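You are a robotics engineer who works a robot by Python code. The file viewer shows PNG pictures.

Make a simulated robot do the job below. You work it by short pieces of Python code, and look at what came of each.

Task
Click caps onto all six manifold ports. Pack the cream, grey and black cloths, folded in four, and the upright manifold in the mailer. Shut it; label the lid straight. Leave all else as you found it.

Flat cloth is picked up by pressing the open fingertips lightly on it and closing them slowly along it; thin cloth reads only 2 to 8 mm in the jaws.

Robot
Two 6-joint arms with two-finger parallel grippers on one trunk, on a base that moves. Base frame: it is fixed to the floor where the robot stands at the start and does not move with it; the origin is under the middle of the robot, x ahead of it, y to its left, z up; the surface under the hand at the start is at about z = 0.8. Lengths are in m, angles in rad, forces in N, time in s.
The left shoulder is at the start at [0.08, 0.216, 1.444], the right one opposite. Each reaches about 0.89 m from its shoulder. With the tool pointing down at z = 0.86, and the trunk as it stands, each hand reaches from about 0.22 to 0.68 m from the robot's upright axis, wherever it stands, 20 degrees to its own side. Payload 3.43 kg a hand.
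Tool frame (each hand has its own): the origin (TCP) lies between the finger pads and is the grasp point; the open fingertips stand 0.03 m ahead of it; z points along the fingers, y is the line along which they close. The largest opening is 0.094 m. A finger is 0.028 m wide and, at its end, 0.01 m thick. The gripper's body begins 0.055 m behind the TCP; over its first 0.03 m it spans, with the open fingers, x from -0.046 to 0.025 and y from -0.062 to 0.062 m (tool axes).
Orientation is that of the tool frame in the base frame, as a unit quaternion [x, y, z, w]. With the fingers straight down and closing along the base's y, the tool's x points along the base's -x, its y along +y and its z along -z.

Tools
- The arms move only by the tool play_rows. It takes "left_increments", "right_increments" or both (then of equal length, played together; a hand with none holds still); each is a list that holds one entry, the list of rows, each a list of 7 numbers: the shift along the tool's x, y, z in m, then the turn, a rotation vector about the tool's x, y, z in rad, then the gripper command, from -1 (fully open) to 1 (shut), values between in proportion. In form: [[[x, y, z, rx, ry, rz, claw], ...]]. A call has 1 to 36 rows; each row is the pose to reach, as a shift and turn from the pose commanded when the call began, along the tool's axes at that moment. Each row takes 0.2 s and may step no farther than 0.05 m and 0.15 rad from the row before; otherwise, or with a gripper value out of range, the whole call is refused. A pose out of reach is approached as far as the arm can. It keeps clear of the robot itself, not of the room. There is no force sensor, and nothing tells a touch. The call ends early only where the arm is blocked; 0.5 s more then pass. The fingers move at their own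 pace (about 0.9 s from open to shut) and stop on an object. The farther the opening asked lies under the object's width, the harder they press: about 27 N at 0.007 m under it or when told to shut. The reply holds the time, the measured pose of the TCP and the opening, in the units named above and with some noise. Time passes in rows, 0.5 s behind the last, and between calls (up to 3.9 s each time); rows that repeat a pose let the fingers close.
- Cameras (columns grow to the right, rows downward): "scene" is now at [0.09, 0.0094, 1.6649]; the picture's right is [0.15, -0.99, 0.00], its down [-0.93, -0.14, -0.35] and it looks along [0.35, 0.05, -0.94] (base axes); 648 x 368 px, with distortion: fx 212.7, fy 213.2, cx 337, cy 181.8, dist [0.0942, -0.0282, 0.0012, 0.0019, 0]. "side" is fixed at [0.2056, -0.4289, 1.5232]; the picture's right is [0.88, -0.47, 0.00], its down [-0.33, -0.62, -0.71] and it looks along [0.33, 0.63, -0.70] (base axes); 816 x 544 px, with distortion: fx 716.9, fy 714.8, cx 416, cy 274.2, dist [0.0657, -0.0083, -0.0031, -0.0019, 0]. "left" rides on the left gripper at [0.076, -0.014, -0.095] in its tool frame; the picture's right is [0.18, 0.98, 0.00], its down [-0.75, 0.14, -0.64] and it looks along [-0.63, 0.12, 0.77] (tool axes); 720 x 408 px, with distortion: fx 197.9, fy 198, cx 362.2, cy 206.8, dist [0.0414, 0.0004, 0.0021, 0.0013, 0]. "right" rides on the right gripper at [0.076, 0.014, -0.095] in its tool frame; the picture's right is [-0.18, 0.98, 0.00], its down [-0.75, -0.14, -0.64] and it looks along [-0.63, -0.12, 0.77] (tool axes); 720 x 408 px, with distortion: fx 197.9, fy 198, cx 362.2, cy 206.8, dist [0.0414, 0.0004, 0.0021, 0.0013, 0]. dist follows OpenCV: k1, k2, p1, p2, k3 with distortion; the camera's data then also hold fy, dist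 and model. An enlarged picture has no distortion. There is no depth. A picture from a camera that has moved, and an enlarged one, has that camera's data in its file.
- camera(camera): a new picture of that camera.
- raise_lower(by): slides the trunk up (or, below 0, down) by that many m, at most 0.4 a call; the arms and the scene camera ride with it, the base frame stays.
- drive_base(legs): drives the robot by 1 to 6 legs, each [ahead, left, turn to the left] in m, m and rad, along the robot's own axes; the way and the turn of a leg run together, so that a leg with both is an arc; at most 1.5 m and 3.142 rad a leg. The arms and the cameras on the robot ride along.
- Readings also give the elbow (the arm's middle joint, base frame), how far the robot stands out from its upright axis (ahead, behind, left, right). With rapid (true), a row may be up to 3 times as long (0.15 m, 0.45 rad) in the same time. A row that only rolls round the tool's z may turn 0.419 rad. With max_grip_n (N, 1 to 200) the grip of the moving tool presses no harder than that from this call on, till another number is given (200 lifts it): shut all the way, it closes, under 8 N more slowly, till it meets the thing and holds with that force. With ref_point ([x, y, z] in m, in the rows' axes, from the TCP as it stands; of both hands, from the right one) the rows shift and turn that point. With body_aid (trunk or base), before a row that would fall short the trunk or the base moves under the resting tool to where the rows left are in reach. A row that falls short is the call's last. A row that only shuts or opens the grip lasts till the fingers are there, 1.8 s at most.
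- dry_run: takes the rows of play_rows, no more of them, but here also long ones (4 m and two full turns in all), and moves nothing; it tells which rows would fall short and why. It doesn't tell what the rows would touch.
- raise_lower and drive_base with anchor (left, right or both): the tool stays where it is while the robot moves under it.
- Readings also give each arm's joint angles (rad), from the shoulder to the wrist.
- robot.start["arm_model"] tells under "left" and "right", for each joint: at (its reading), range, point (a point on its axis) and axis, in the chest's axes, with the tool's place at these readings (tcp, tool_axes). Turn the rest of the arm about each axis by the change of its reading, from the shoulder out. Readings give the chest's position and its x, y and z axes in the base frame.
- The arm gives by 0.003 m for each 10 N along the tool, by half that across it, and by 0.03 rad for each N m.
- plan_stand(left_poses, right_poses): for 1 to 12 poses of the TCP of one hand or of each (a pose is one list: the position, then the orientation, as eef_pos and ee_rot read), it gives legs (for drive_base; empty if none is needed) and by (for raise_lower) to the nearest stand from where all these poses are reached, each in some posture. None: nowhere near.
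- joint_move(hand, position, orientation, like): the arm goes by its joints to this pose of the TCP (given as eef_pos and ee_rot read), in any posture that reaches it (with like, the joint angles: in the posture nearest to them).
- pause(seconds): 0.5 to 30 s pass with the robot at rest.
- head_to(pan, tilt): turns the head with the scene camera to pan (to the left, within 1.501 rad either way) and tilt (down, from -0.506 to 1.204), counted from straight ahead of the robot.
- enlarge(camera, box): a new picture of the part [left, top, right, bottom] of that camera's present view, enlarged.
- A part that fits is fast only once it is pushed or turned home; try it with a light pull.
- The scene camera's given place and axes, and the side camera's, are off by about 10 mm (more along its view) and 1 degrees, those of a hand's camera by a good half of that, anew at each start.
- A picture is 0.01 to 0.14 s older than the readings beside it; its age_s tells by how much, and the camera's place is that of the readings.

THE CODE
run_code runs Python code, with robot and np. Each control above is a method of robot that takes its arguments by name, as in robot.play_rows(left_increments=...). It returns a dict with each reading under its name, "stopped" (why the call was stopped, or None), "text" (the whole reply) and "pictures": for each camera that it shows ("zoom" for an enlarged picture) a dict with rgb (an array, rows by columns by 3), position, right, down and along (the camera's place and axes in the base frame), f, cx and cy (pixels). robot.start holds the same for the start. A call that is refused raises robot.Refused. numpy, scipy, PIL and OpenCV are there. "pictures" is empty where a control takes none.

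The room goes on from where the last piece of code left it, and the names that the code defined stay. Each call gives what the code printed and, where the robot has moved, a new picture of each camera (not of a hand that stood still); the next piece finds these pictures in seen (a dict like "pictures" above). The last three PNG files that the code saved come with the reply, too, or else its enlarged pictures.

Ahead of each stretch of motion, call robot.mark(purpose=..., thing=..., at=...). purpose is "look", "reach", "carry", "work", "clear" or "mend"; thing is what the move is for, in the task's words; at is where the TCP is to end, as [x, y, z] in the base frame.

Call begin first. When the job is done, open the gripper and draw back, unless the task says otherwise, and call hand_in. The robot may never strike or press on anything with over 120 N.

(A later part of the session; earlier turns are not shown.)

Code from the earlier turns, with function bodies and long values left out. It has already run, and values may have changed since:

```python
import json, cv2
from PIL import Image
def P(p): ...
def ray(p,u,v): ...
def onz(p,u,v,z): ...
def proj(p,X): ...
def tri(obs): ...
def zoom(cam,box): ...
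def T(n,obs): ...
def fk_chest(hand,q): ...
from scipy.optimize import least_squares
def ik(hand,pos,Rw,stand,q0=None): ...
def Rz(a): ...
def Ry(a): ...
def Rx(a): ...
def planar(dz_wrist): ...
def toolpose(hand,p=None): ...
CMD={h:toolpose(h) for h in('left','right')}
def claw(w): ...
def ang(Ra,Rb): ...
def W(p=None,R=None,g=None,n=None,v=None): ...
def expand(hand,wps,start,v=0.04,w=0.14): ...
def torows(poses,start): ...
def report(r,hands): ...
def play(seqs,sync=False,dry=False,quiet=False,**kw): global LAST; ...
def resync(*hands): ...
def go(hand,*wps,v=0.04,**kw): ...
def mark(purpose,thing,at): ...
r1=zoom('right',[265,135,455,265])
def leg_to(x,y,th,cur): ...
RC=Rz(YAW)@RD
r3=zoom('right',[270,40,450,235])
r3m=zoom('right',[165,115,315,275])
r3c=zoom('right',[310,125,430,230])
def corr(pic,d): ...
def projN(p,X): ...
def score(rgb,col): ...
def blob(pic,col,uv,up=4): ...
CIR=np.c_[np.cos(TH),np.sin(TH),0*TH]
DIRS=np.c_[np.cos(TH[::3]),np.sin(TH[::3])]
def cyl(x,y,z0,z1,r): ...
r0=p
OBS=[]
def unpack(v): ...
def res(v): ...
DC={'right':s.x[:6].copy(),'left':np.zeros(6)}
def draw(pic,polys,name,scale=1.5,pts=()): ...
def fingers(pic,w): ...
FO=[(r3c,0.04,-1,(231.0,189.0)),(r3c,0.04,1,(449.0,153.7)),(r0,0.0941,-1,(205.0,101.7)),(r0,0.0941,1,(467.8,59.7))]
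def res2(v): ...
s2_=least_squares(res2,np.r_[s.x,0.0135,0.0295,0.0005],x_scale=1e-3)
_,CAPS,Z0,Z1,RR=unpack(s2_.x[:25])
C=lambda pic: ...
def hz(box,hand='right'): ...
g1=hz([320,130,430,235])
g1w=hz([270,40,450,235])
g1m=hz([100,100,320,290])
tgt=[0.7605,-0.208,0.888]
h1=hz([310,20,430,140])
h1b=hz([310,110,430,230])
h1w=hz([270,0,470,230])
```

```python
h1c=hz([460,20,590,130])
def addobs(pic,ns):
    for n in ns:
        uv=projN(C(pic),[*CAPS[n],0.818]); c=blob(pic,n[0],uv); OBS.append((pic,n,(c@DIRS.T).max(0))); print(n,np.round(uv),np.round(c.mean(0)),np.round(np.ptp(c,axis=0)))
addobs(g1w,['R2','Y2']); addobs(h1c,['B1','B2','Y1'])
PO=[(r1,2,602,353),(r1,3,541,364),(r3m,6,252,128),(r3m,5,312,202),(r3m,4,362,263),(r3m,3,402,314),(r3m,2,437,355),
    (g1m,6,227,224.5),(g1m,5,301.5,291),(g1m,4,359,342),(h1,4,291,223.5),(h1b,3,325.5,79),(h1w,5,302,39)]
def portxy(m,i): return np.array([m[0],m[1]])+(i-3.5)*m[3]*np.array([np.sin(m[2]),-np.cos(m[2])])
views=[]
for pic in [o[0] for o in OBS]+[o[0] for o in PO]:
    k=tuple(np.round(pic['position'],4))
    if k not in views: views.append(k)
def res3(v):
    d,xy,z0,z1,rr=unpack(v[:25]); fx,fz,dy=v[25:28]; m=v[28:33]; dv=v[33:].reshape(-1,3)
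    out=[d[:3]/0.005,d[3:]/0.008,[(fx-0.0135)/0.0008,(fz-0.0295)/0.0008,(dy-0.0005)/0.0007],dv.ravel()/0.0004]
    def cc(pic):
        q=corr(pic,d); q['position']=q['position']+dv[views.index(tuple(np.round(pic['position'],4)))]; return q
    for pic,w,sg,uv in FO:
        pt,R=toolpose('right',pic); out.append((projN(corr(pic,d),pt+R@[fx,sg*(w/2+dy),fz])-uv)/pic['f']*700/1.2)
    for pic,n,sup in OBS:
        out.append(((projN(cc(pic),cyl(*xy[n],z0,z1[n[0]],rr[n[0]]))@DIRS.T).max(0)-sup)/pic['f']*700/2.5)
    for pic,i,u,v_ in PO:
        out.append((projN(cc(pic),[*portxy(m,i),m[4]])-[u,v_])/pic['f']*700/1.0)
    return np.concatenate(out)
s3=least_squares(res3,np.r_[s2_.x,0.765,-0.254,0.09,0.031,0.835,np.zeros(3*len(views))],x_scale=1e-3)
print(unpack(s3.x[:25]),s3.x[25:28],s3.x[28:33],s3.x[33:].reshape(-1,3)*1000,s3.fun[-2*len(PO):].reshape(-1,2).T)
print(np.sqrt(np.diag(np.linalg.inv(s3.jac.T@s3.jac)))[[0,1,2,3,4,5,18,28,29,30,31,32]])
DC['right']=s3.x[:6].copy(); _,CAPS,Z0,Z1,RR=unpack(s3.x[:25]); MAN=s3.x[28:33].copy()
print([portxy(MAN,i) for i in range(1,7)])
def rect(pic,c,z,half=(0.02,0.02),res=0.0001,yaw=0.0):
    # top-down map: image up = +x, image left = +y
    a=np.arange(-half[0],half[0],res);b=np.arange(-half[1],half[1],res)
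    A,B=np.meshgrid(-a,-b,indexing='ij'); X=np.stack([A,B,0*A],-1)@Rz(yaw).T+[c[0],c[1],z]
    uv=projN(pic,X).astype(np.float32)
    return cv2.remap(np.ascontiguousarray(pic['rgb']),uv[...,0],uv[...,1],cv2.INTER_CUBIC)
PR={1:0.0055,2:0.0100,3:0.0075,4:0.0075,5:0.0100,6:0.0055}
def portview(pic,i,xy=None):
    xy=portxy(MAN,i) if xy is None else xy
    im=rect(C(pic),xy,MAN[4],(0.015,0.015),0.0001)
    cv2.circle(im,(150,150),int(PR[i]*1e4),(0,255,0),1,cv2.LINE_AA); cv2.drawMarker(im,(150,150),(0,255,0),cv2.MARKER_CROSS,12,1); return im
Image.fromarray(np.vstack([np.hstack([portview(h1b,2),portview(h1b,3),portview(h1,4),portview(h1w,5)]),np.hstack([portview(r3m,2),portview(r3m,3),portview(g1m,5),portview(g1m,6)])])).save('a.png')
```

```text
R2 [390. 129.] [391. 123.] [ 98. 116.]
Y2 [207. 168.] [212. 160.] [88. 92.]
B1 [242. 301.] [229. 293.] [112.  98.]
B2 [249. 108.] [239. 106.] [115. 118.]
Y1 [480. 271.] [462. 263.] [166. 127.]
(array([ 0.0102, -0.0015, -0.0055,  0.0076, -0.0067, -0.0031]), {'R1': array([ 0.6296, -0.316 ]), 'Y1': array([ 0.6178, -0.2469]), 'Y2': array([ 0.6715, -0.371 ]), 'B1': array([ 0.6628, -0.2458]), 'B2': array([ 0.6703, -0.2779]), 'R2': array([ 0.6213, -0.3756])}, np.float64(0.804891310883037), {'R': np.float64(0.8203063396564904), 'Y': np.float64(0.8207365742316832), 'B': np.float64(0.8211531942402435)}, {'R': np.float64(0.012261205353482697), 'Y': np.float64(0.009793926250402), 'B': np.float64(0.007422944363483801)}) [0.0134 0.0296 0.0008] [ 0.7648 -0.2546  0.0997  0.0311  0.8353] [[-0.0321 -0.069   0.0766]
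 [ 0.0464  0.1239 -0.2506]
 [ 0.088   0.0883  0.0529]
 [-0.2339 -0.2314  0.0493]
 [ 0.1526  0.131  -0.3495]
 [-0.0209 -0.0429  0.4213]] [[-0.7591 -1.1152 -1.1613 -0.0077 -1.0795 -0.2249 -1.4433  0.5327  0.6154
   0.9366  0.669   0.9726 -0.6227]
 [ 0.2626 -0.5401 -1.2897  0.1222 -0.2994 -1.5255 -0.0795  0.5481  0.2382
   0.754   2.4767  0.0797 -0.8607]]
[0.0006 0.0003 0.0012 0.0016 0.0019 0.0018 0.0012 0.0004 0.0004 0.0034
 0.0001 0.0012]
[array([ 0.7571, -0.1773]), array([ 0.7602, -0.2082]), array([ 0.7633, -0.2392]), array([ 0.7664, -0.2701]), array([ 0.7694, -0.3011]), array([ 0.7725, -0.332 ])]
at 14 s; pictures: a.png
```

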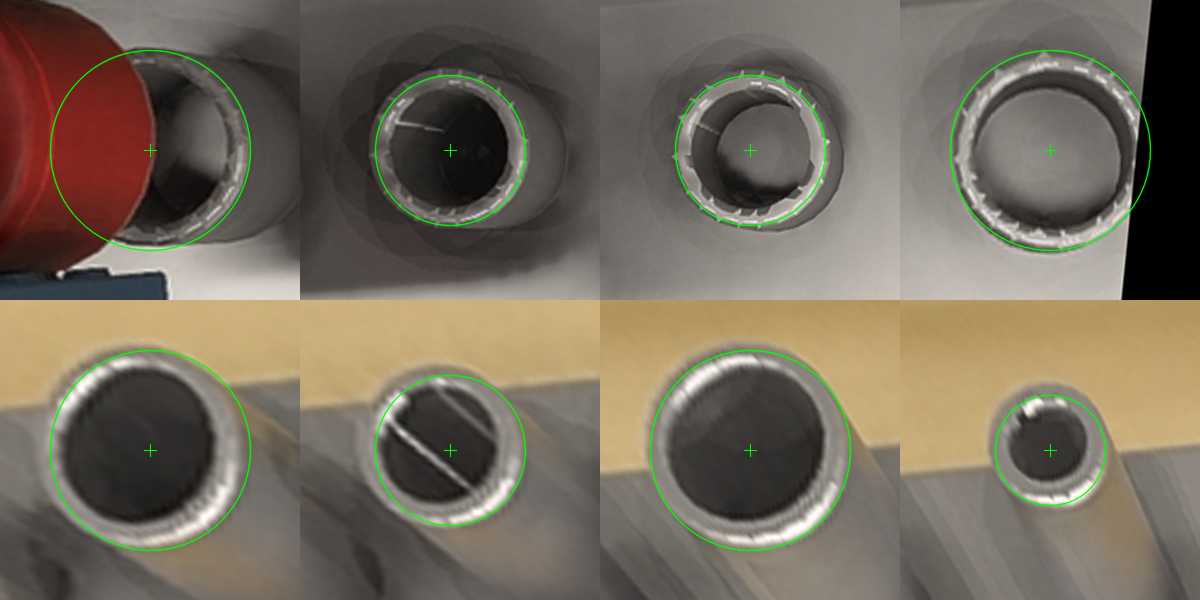

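```python
def cap_in_hand(pic,col,zb,show=None,rad=None):
    pt,R=toolpose('right',pic); q=C(pic); rad=rad or RR[col]
    uv=projN(q,pt+R@[0,0,zb-0.012]); c=blob(pic,col,uv); sup=(c@DIRS.T).max(0)
    up=projN(q,pt+R@[0.001,0,zb])-projN(q,pt+R@[0,0,zb]); up/=np.linalg.norm(up)
    sel=np.abs(DIRS@up)>0.62
    def mod(v): return cyl(v[0],v[1],zb,zb-0.0158,v[2])@R.T+pt
    f=lambda v:np.r_[((projN(q,mod(v))@DIRS.T).max(0)-sup)[sel],(v[2]-rad)/0.0002]
    s=least_squares(f,[0,0,rad],x_scale=1e-3)
    print('cap in tool mm',np.round(s.x*1000,2),'rms px',round(float(np.sqrt(np.mean(s.fun**2))),2))
    if show:
        M=mod(s.x); draw(q,[(M[:72],(0,255,0)),(M[72:],(0,255,255))],show)
    return s.x[:2]
cap_in_hand(g1,'R',0.0327); ch=cap_in_hand(h1b,'R',0.0327,'b.png')
```

```text
cap in tool mm [-0.47  0.17 12.26] rms px 0.43
cap in tool mm [-0.3   0.23 12.35] rms px 0.81
at 14 s; pictures: b.png
```

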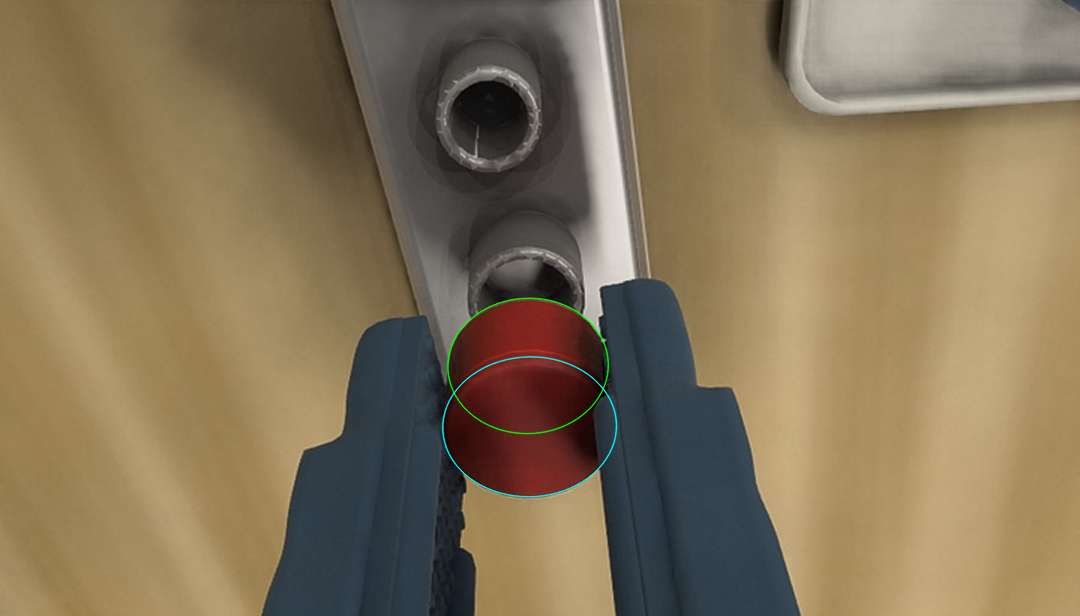

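```python
def capworld(ch,zb=0.0327):
    pt,R=toolpose('right'); return pt+R@[ch[0],ch[1],zb]
port=portxy(MAN,2)+[0.0003,0.0001]
e=port-capworld(ch)[:2]; print('off mm',e*1000)
tgt=np.r_[CMD['right'][0][:2]+e,0.870]
r=go('right',W(tgt,n=2))
print('off mm',(port-capworld(ch)[:2])*1000,capworld(ch))
h2=hz([310,100,430,220]); h2w=hz([270,0,470,230])
Image.fromarray(np.hstack([portview(h2,2),portview(h2,3),portview(h2w,4),portview(h2w,5)])).save('a.png')
cap_in_hand(h2,'R',0.0327,'b.png')
```

```text
off mm [ 0.0117 -0.3113]
right at [ 0.7605 -0.2086  0.8702] err mm [ 0.  -0.3  0.2] rot err [-0.0031 -0.0022  0.0019] w 0.0239 q [0.625, 0.496, 0.0, 0.977, -0.003, -1.471, -1.587]
t 14.7 stopped None chest [0.0443, -0.1271, 1.4434] base [0.0462, -0.1296, 0.694]
off mm [0.0945 0.2803] [ 0.7604 -0.2084  0.8375]
cap in tool mm [-0.42  0.16 12.29] rms px 0.53
at 15 s; pictures: scene, right, side, a.png, b.png
```

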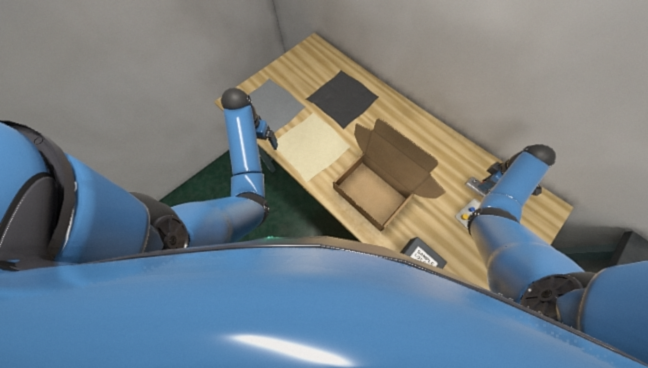

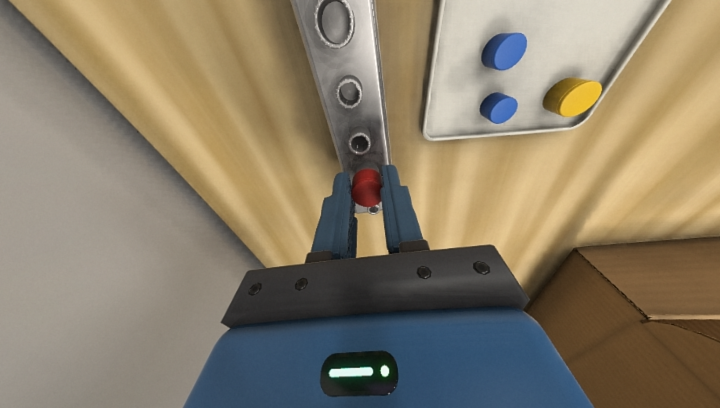

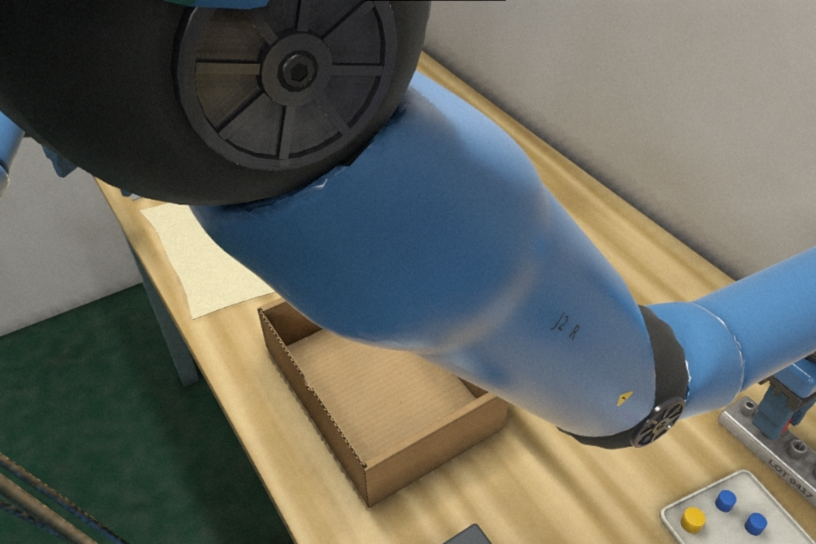

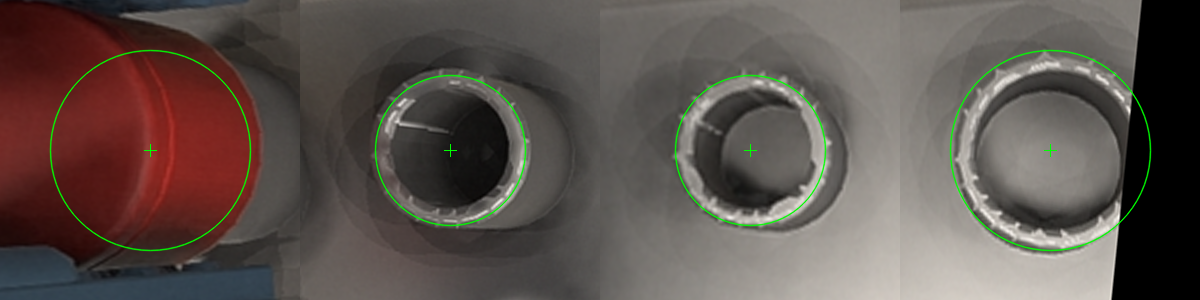

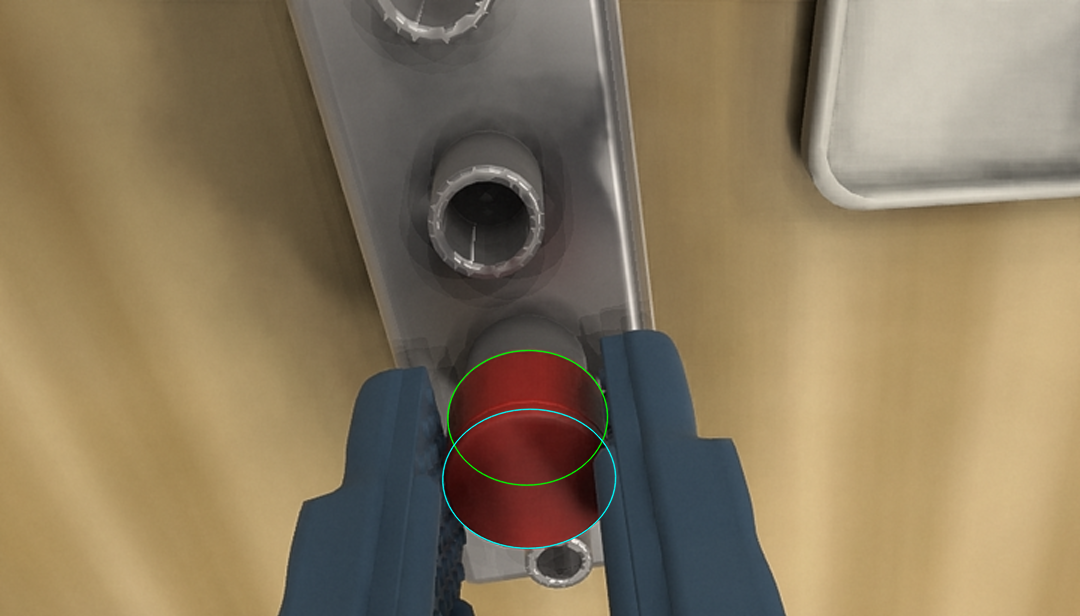

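```python
xy=CMD['right'][0][:2]+[0.0001,0.0002]
mark('work','red cap',[*xy,0.855])
r=go('right',W([*xy,0.861],n=3),W([*xy,0.8505],n=3),W(n=1))
h3=hz([310,100,430,220]); cap_in_hand(h3,'R',0.0327,'b.png')
sm=zoom('side',[700,380,816,490])
Image.fromarray(sm['rgb']).save('c.png')
```

```text
right at [ 0.7609 -0.2084  0.8563] err mm [ 0.3 -0.3  5.8] rot err [-0.0038 -0.0062  0.0018] w 0.0239 q [0.625, 0.518, 0.0, 0.89, -0.003, -1.405, -1.587]
t 16.1 stopped None chest [0.0414, -0.1269, 1.4436] base [0.0462, -0.1296, 0.694]
cap in tool mm [-0.36  0.22 12.35] rms px 0.84
at 16 s; pictures: scene, right, side, b.png, c.png
```

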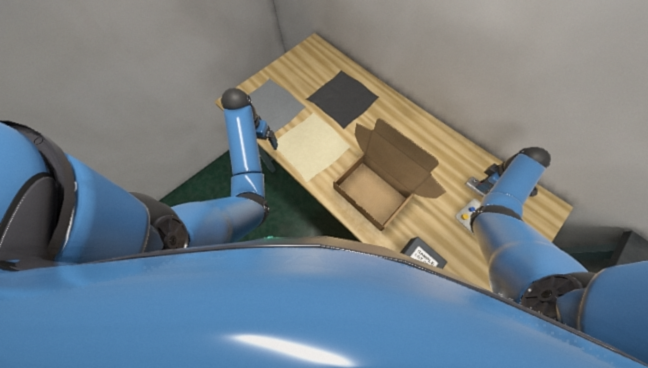

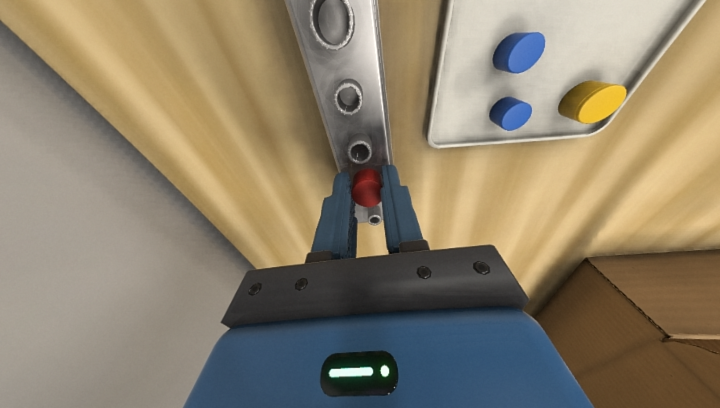

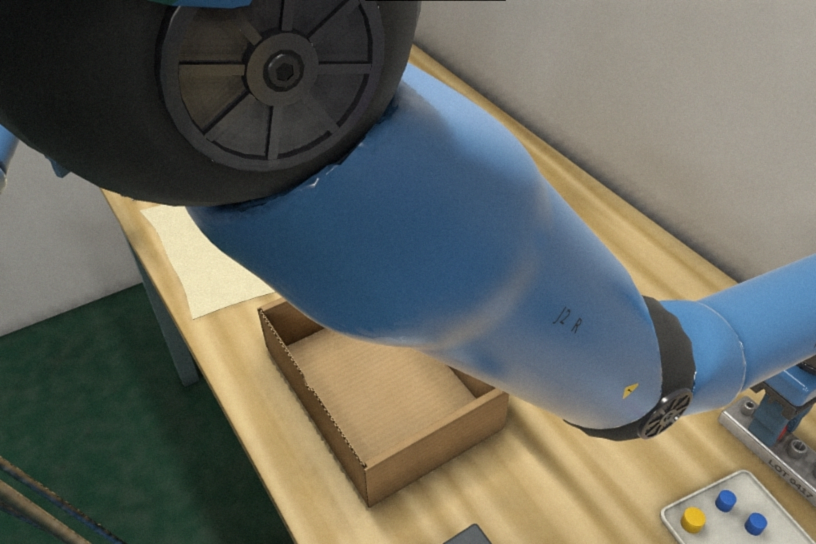

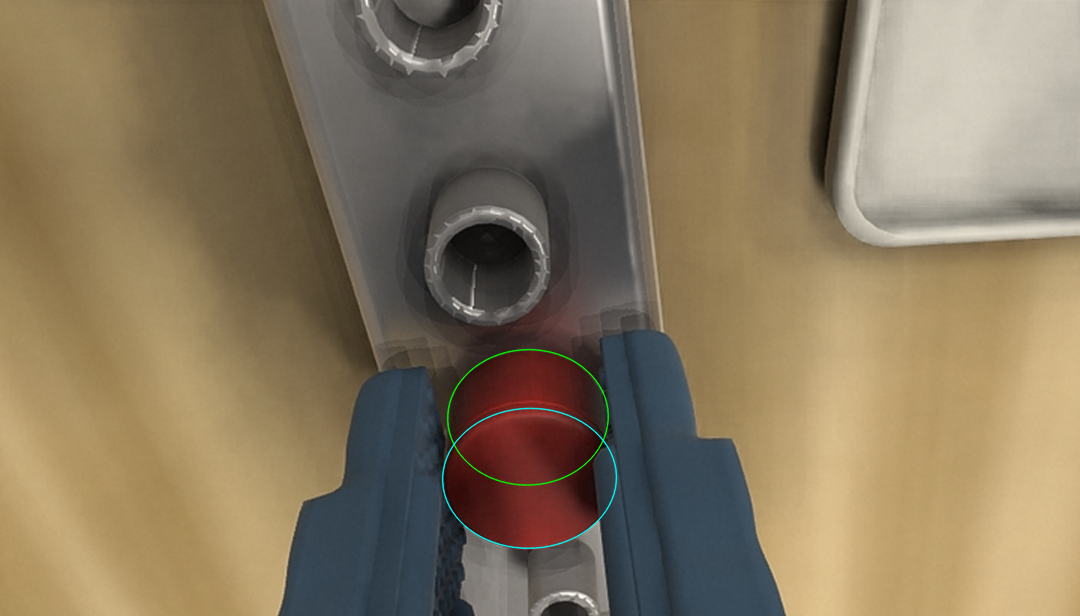

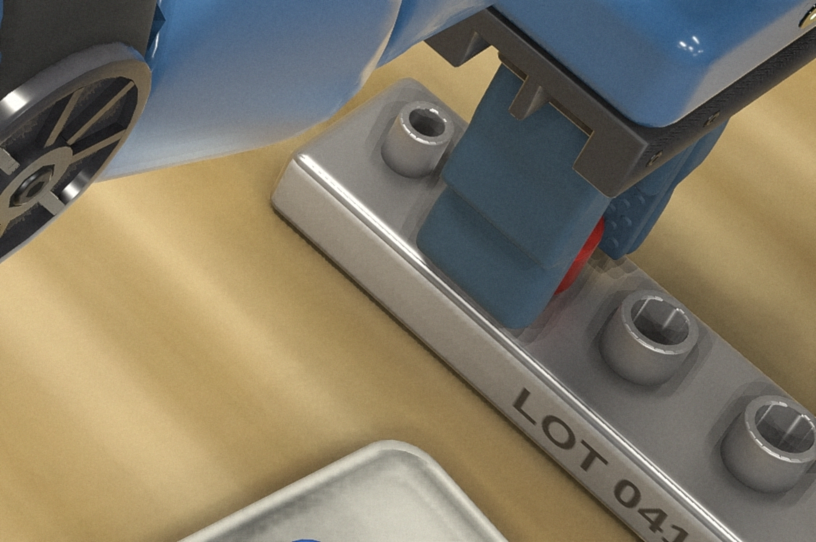

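```python
r=go('right',W([*xy,0.8445],n=2),W(n=1))
h4=hz([310,100,430,220]); cap_in_hand(h4,'R',0.0327,'b.png')
sm=zoom('side',[700,380,816,490])
Image.fromarray(sm['rgb']).save('c.png')
```

```text
right at [ 0.7607 -0.2086  0.8554] err mm [ 0.1 -0.5 10.9] rot err [-0.0035 -0.005   0.0011] w 0.0239 q [0.625, 0.525, 0.0, 0.871, -0.003, -1.396, -1.585]
t 16.8 stopped None chest [0.0396, -0.1268, 1.4436] base [0.0461, -0.1296, 0.694]
cap in tool mm [-0.35  0.24 12.35] rms px 0.85
at 17 s; pictures: scene, side, b.png, c.png
```

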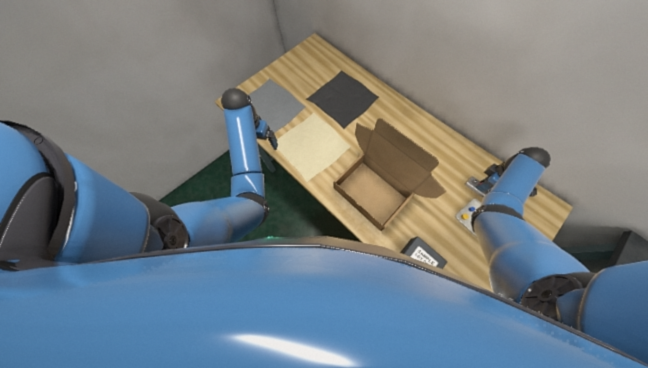

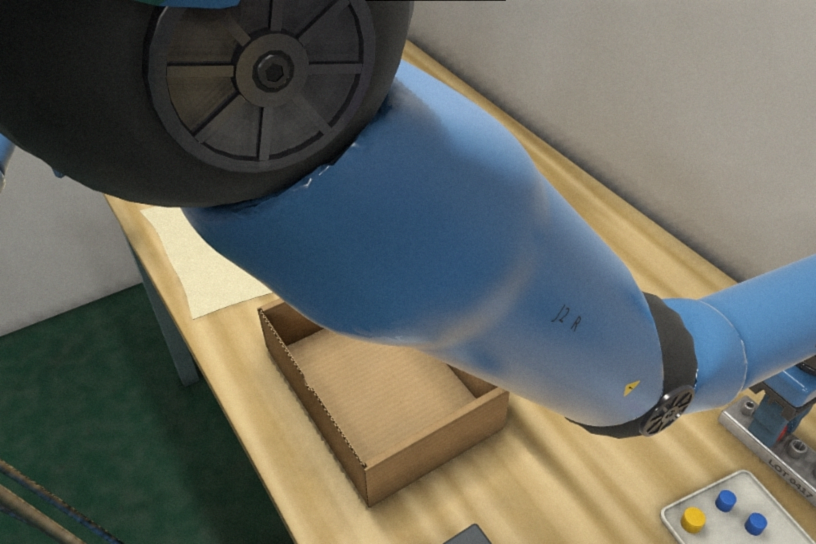

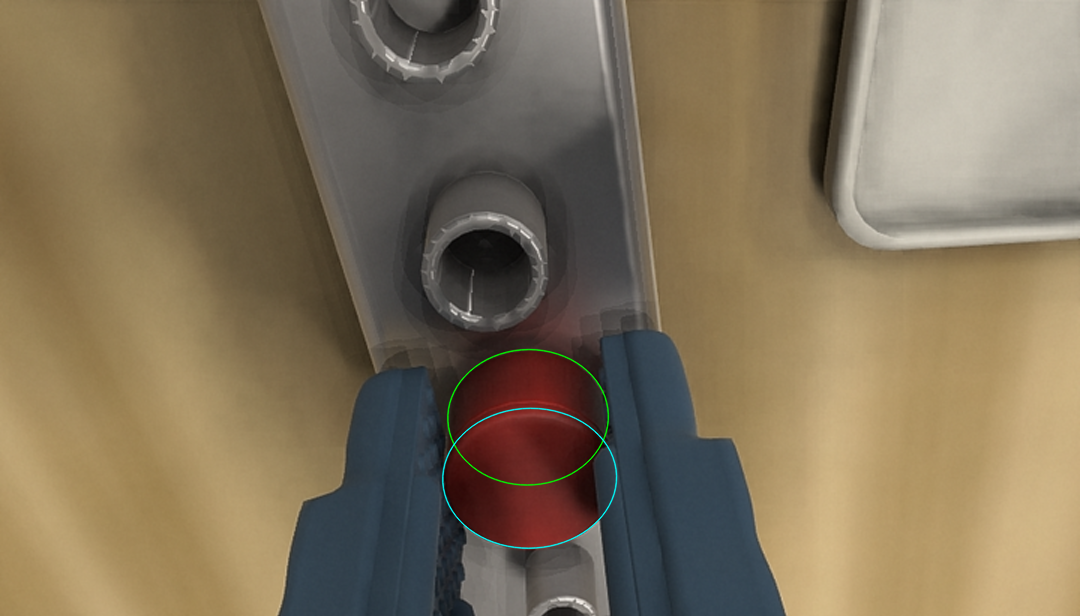

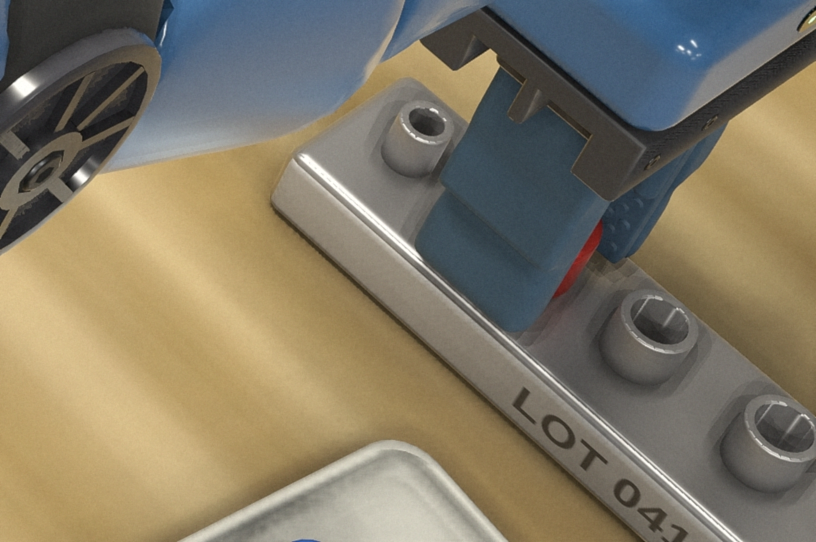

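```python
r=go('right',W([*xy,0.856],n=2),W([*xy,0.8595],n=1),W(n=1))
h5=hz([310,100,430,220]); cap_in_hand(h5,'R',0.0327,'b.png')
sm2=zoom('side',[700,380,816,490])
Image.fromarray(sm2['rgb']).save('c.png')
```

```text
right at [ 0.761  -0.2086  0.8581] err mm [ 0.4 -0.5 -1.4] rot err [ 0.0007 -0.0017  0.0019] w 0.0237 q [0.627, 0.508, 0.0, 0.92, 0.0, -1.426, -1.588]
t 18.0 stopped None chest [0.0448, -0.1271, 1.4434] base [0.0463, -0.1295, 0.694]
cap in tool mm [-0.37  0.24 12.34] rms px 0.85
at 18 s; pictures: scene, left, side, b.png, c.png
```

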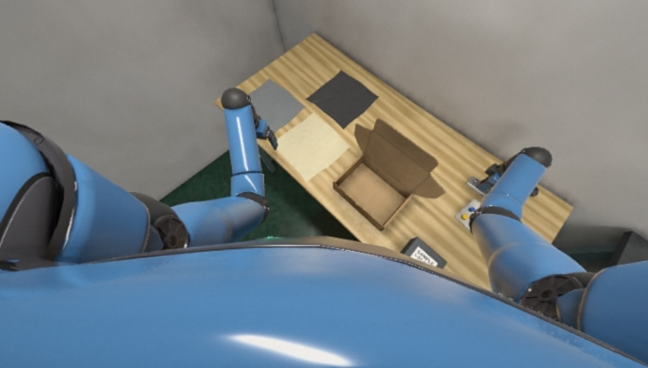

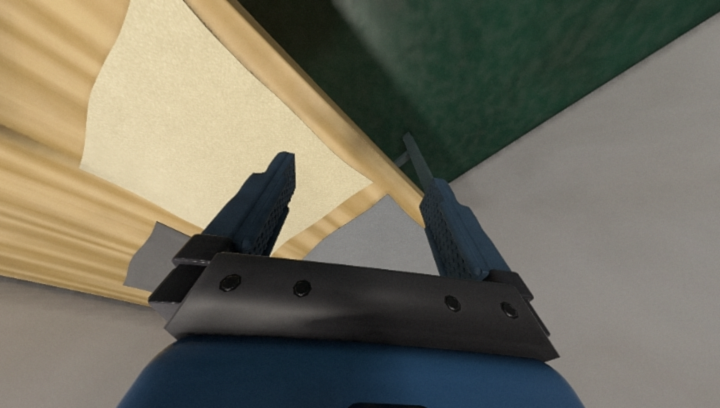

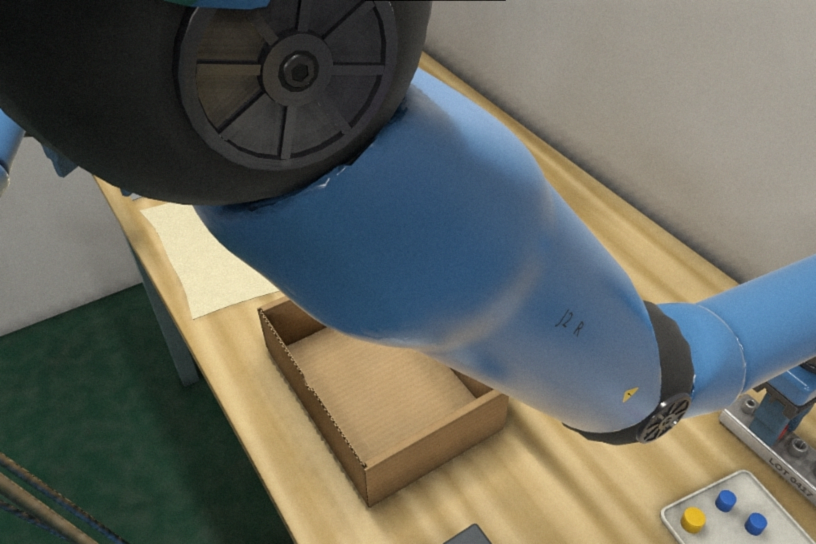

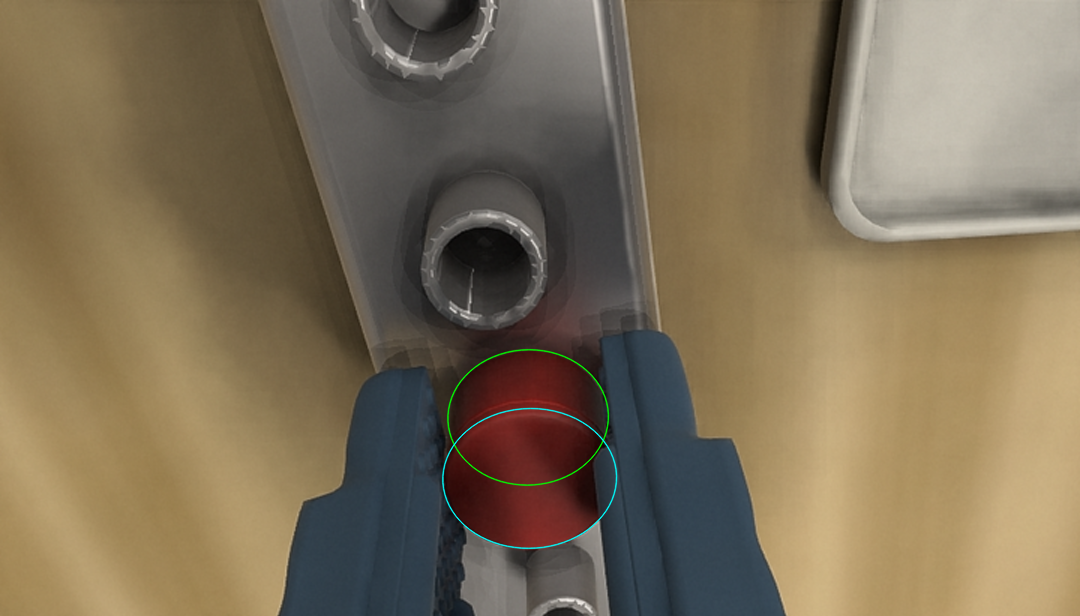

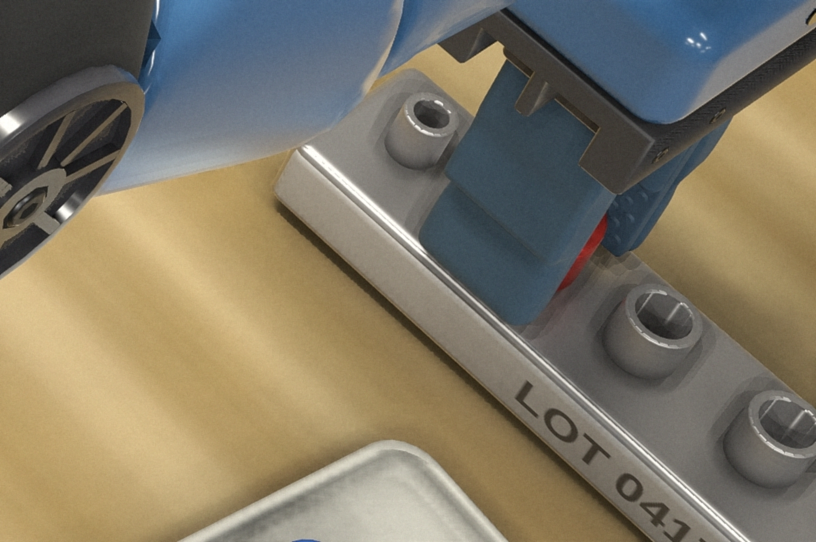

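```python
def grid(im,c,half,res,step=0.01):
    im=im.copy()
    for x in np.arange(np.ceil((c[0]-half[0])/step)*step,c[0]+half[0],step):
        i=int(round((c[0]+half[0]-x)/res)); cv2.line(im,(0,i),(im.shape[1],i),(0,255,255) if abs(x/step/5-round(x/step/5))<0.01 else (0,140,140),1); cv2.putText(im,'%.2f'%x,(2,i-2),0,0.35,(255,0,0),1)
    for y in np.arange(np.ceil((c[1]-half[1])/step)*step,c[1]+half[1],step):
        j=int(round((c[1]+half[1]-y)/res)); cv2.line(im,(j,0),(j,im.shape[0]),(0,255,255) if abs(y/step/5-round(y/step/5))<0.01 else (0,140,140),1); cv2.putText(im,'%.2f'%y,(j+2,10),0,0.35,(255,0,0),1)
    return im
def rg(pic,c,z,half,res,step=0.01,a=0.45):
    im=rect(pic,c,z,half,res); return cv2.addWeighted(grid(im,c,half,res,step),a,im,1-a,0)
tw=hz([410,0,720,175])
c=(0.65,-0.25);hf=(0.07,0.04)
Image.fromarray(np.hstack([rg(C(p_),c,0.811,hf,0.0002) for p_ in (r1,r3,tw)])).save('a.png')
```

```text
at 18 s; pictures: a.png
```

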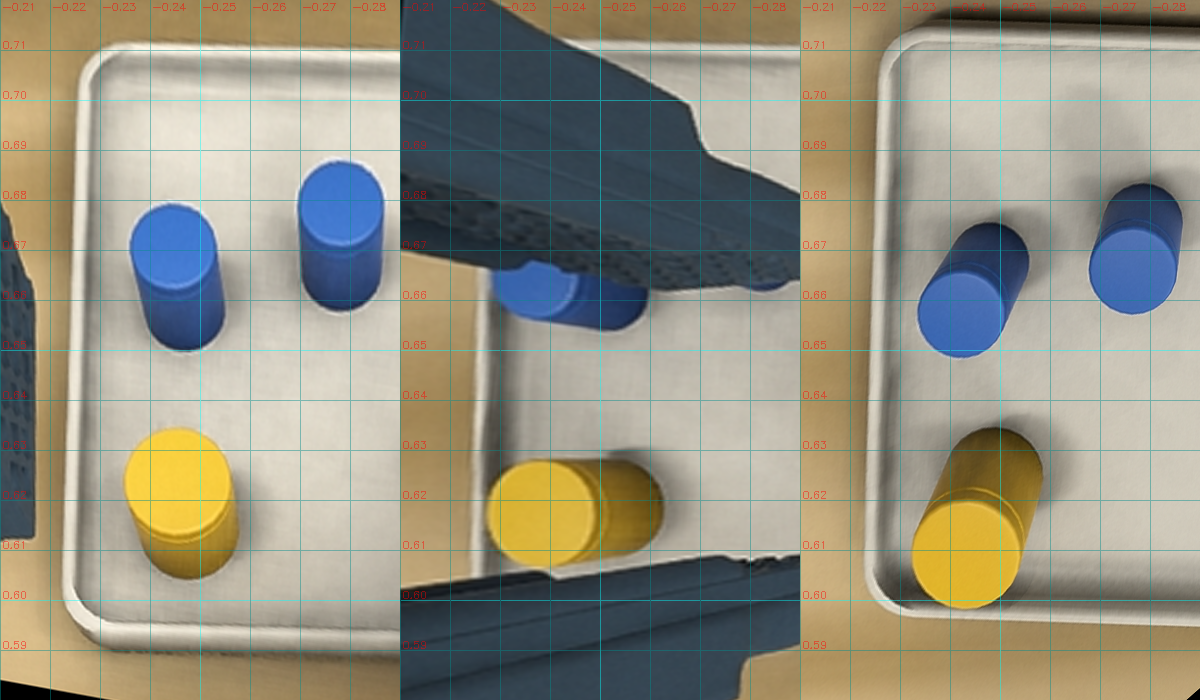

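```python
DIA={'R':0.024,'Y':0.019,'B':0.015}
def arc(p0,p1,ztop,n=None,v=0.04):
    """smooth hop: up, over, down (cubic Bezier)"""
    p0=np.array(p0,float);p1=np.array(p1,float); h=(ztop-0.125*(p0[2]+p1[2]))/0.75
    c0=np.r_[p0[:2],h];c1=np.r_[p1[:2],h]; t=np.linspace(0,1,200)[:,None]
    B=(1-t)**3*p0+3*(1-t)**2*t*c0+3*(1-t)*t*t*c1+t**3*p1
    L=np.r_[0,np.cumsum(np.linalg.norm(np.diff(B,axis=0),axis=1))]; n=n or int(np.ceil(L[-1]/v))
    return [np.array([np.interp(s,L,B[:,k]) for k in range(3)]) for s in np.linspace(0,L[-1],n+1)[1:]]
def release_cap(col):
    p=CMD['right'][0]; mark('clear','cap',[p[0],p[1],0.875])
    go('right',W([p[0],p[1],SEAT],n=1),W(g=claw(DIA[col]+0.009),n=1),W([p[0],p[1],0.877],n=1),quiet=True)
def fetch_cap(n,port_i,zg=0.838,off=(0,0)):
    col=n[0]; xy=CAPS[n]+off; nm={'R':'red','Y':'yellow','B':'blue'}[col]+' cap'
    mark('reach',nm,[*xy,zg])
    pts=arc(CMD['right'][0],[*xy,0.858],0.888)
    r=go('right',*[W(q,RC,claw(DIA[col]+0.009),n=1) for q in pts],W([*xy,0.846],n=1),W([*xy,zg],n=1),W(n=1),W(g=claw(DIA[col]-0.012),n=1))
    zb=toolpose('right')[0][2]-Z0
    if abs(r['right_gripper_width']-DIA[col])>0.003: print('BAD GRIP'); return None
    ch=cap_in_hand(hz([320,130,430,235]),col,zb)
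    pxy=portxy(MAN,port_i)-(RC@[ch[0],ch[1],0])[:2]; zh=MAN[4]+zb+0.010
    mark('carry',nm,[*pxy,MAN[4]+zb-0.0126])
    pts=arc([*xy,0.856],[*pxy,zh+0.004],zh+0.014)
    r=go('right',W([*xy,0.856],n=1),*[W(q,n=1) for q in pts],W([*pxy,zh],n=1),W(n=1))
    return zb
def check_ports(col,zb,ids):
    global hA,hB
    hA=hz([310,110,430,230]); hB=hz([280,0,440,160])
    ch=cap_in_hand(hA,col,zb,'b.png')
    Image.fromarray(np.hstack([portview(hA if k<2 else hB,i) for k,i in enumerate(ids)])).save('a.png'); return ch
SEAT=0.8553
release_cap('R')
zb=fetch_cap('B1',1); print(zb)
ch=check_ports('B',zb,[1,2,3,4])
```

```text
right at [ 0.6632 -0.2466  0.8384] err mm [ 0.4 -0.8  0.4] rot err [ 0.0009 -0.0004  0.0006] w 0.0155 q [0.702, 0.187, 0.0, 1.339, 0.0, -1.525, -1.663]
t 21.7 stopped None chest [0.0442, -0.127, 1.4434] base [0.0462, -0.1295, 0.694]
cap in tool mm [-0.69 -0.2   7.97] rms px 1.47
right at [ 0.7567 -0.1784  0.8789] err mm [-0.2 -0.4  0.2] rot err [ 0.0013 -0.0006  0.0006] w 0.0155 q [0.567, 0.489, 0.0, 1.018, 0.002, -1.506, -1.527]
t 23.4 stopped None chest [0.0437, -0.1274, 1.4434] base [0.0462, -0.1296, 0.694]
0.03348348758125819
cap in tool mm [-0.5  -0.13  7.82] rms px 1.3
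at 23 s; pictures: scene, right, side, b.png, a.png
```

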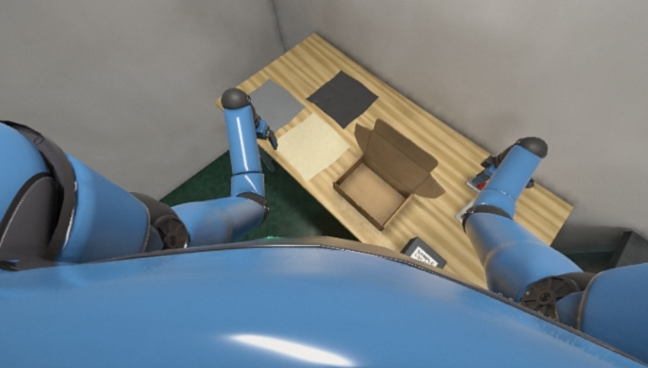

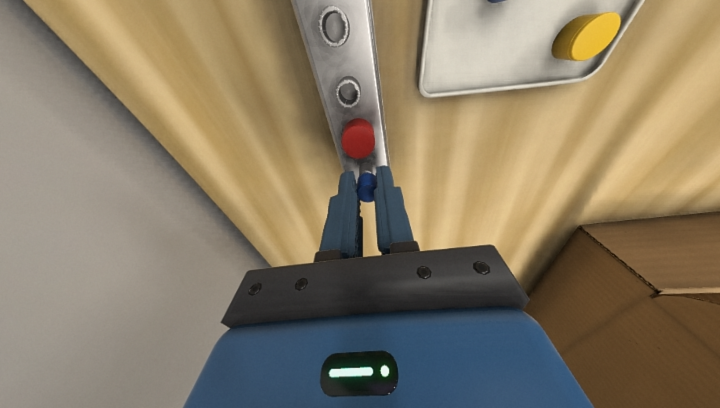

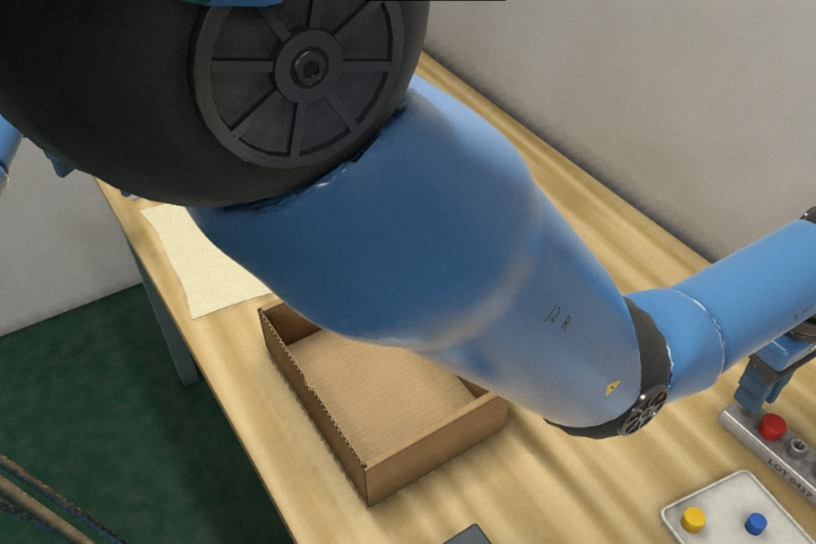

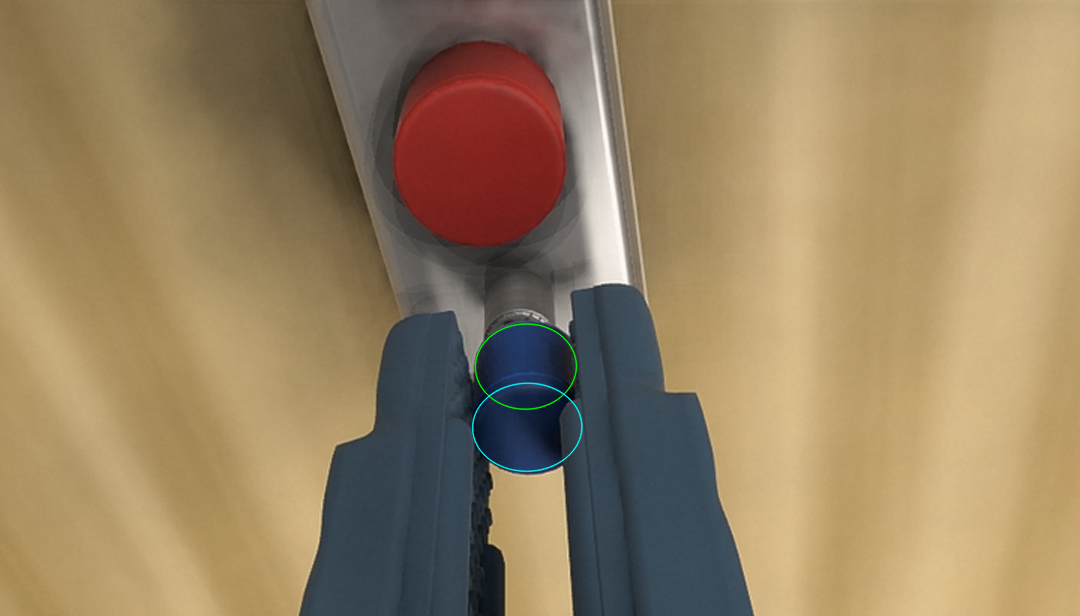

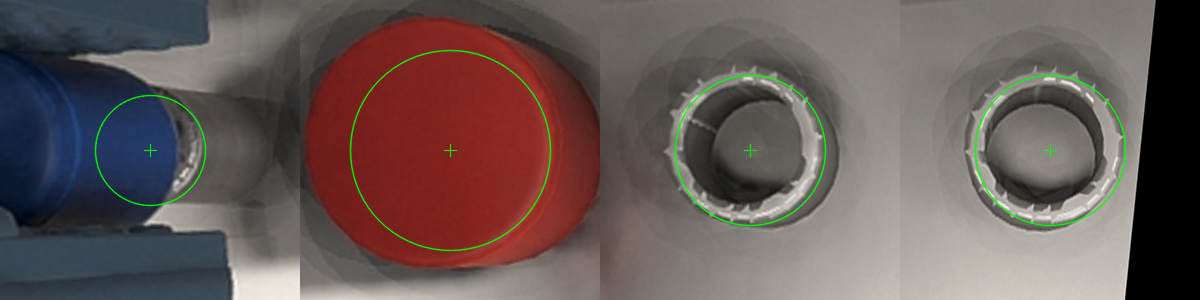

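```python
def seat_cap(col,port,ch,zb,press=0.011):
    global SEAT
    nm={'R':'red','Y':'yellow','B':'blue'}[col]+' cap'
    e=port-capworld(ch,zb)[:2]; xy=CMD['right'][0][:2]+e; zr=MAN[4]+zb; SEAT=zr-0.0126
    print('corr mm',e*1000,'rim z',zr,'seat',SEAT)
    mark('work',nm,[*xy,SEAT])
    r=go('right',W([*xy,zr+0.003],n=1),W([*xy,zr-0.007],n=3))
    z=toolpose('right')[0][2]
    if z>zr-0.0035: print('NOT ENTERED'); return False
    r=go('right',W([*xy,SEAT-press],n=3),W(n=1))
    z=toolpose('right')[0][2]; print('depth mm',(zr-z)*1000); a=hz([310,60,430,220])
    r=go('right',W([*xy,z+0.001],n=2),W([*xy,z+0.004],n=1),W(n=1)); b=hz([310,60,430,220]); SEAT=z
    cap_in_hand(hz([320,130,430,235]),col,zb)
    ga,gb=[cv2.cvtColor(q['rgb'],cv2.COLOR_RGB2GRAY) for q in(a,b)]
    Image.fromarray(np.hstack([a['rgb'][:,180:540],b['rgb'][:,180:540],np.dstack([ga,gb,gb])[:,180:540]])).save('a.png')
    Image.fromarray(zoom('side',[700,380,816,490])['rgb']).save('c.png')
    return True
seat_cap('B',portxy(MAN,1)+[0.0003,0.0003],(ch[0],0.00015),zb)
```

```text
corr mm [0.8475 0.8793] rim z 0.8687337508132723 seat 0.8561337508132723
right at [ 0.7581 -0.1774  0.8619] err mm [ 0.3 -0.3  0.1] rot err [ 0.0007 -0.      0.0009] w 0.0155 q [0.565, 0.506, 0.0, 0.934, 0.002, -1.44, -1.527]
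t 24.5 stopped None chest [0.0444, -0.127, 1.4434] base [0.0463, -0.1295, 0.694]
right at [ 0.7582 -0.1774  0.8563] err mm [ 0.4 -0.3 11.1] rot err [ 0.0002 -0.0052 -0.0002] w 0.0155 q [0.565, 0.529, 0.0, 0.867, 0.0, -1.395, -1.525]
t 25.5 stopped None chest [0.0389, -0.127, 1.4438] base [0.0461, -0.1296, 0.694]
depth mm 12.474090686179885
right at [ 0.7588 -0.1777  0.8595] err mm [ 1.1 -0.6 -0.7] rot err [ 0.0014 -0.0008  0.0003] w 0.0155 q [0.567, 0.51, 0.0, 0.923, 0.002, -1.429, -1.527]
t 26.7 stopped None chest [0.0447, -0.1271, 1.4434] base [0.0463, -0.1296, 0.694]
cap in tool mm [-1.08  0.47  7.57] rms px 3.11
at 27 s; pictures: scene, right, side, a.png, c.png
```

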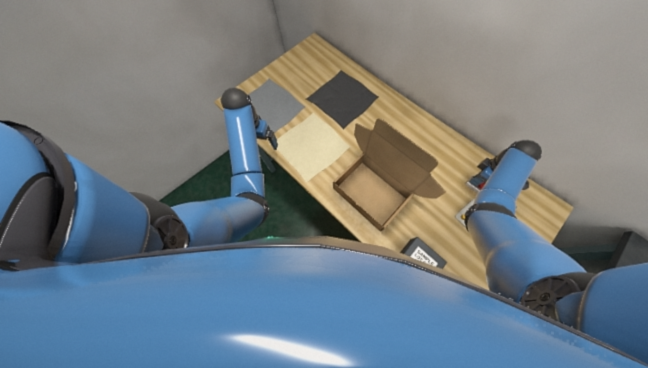

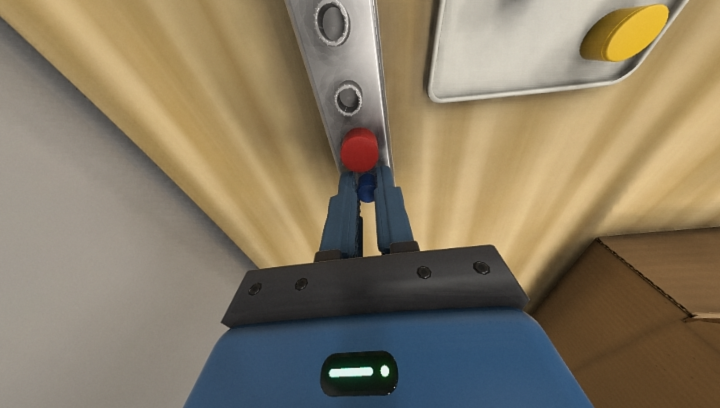

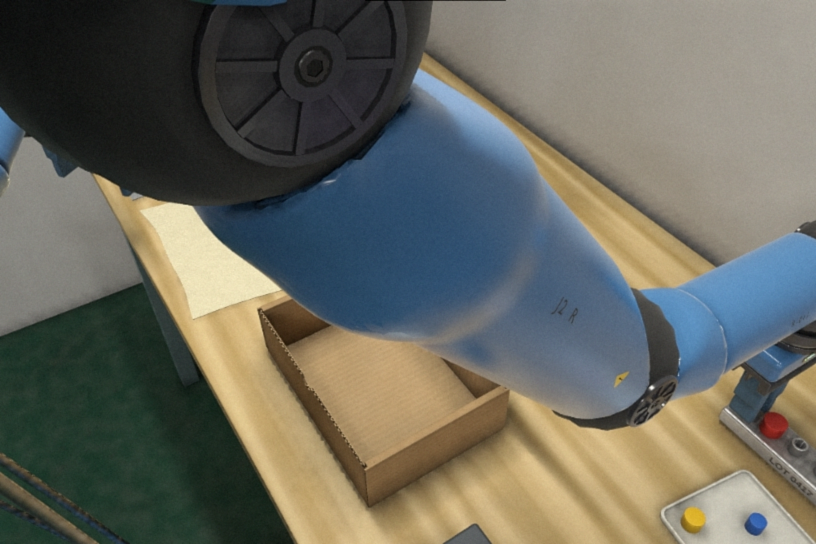

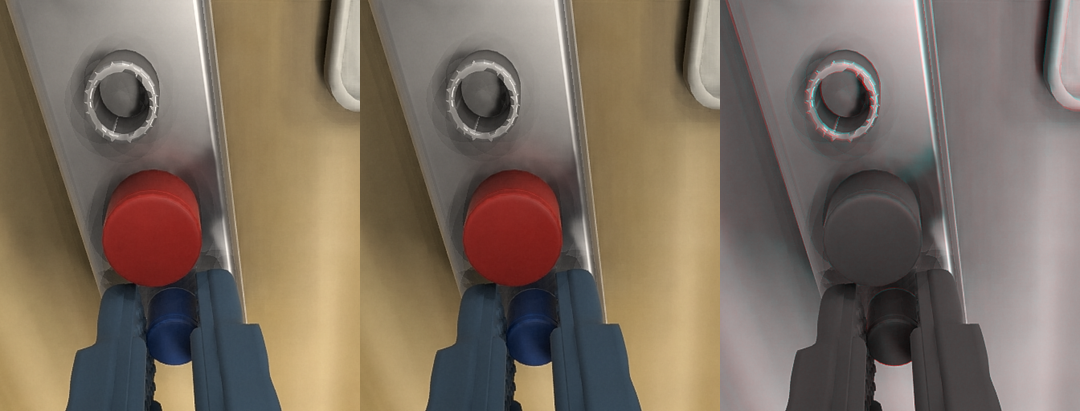

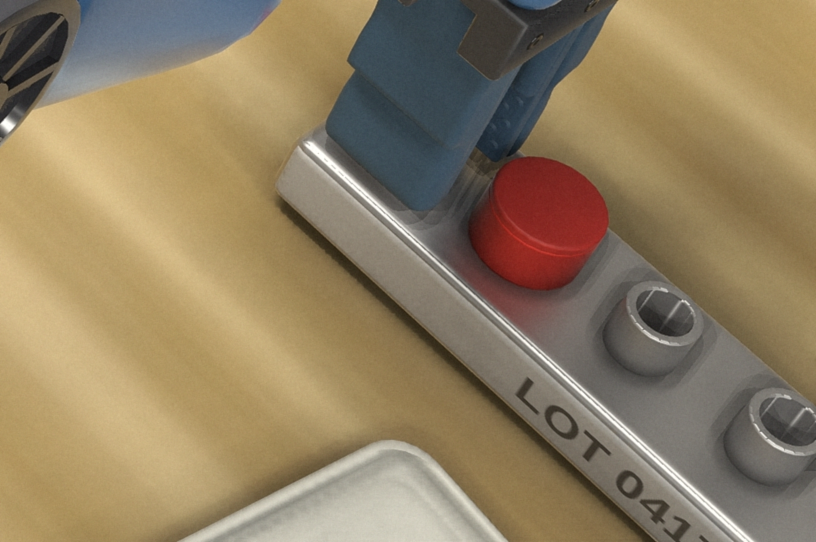

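```python
MAN[0]+=0.0004; MAN[1]+=0.0003
release_cap('B')
zb=fetch_cap('Y1',3,zg=0.840); print(zb)
ch=check_ports('Y',zb,[3,4,5,6])
```

```text
right at [ 0.6181 -0.2473  0.8404] err mm [ 0.3 -0.4  0.4] rot err [0.     0.0003 0.0007] w 0.0193 q [0.705, 0.056, 0.0, 1.51, 0.0, -1.566, -1.665]
t 30.5 stopped None chest [0.044, -0.127, 1.4434] base [0.0462, -0.1295, 0.694]
cap in tool mm [-0.46  0.06  9.97] rms px 1.02
right at [ 0.7638 -0.2395  0.8811] err mm [ 0.  -0.2  0.4] rot err [ 0.0001 -0.0007  0.0009] w 0.0193 q [0.686, 0.499, 0.0, 1.005, 0.0, -1.504, -1.646]
t 32.5 stopped None chest [0.0433, -0.1271, 1.4434] base [0.0462, -0.1296, 0.694]
0.035509715860000846
cap in tool mm [-0.41 -0.04  9.98] rms px 0.84
at 32 s; pictures: scene, right, side, b.png, a.png
```

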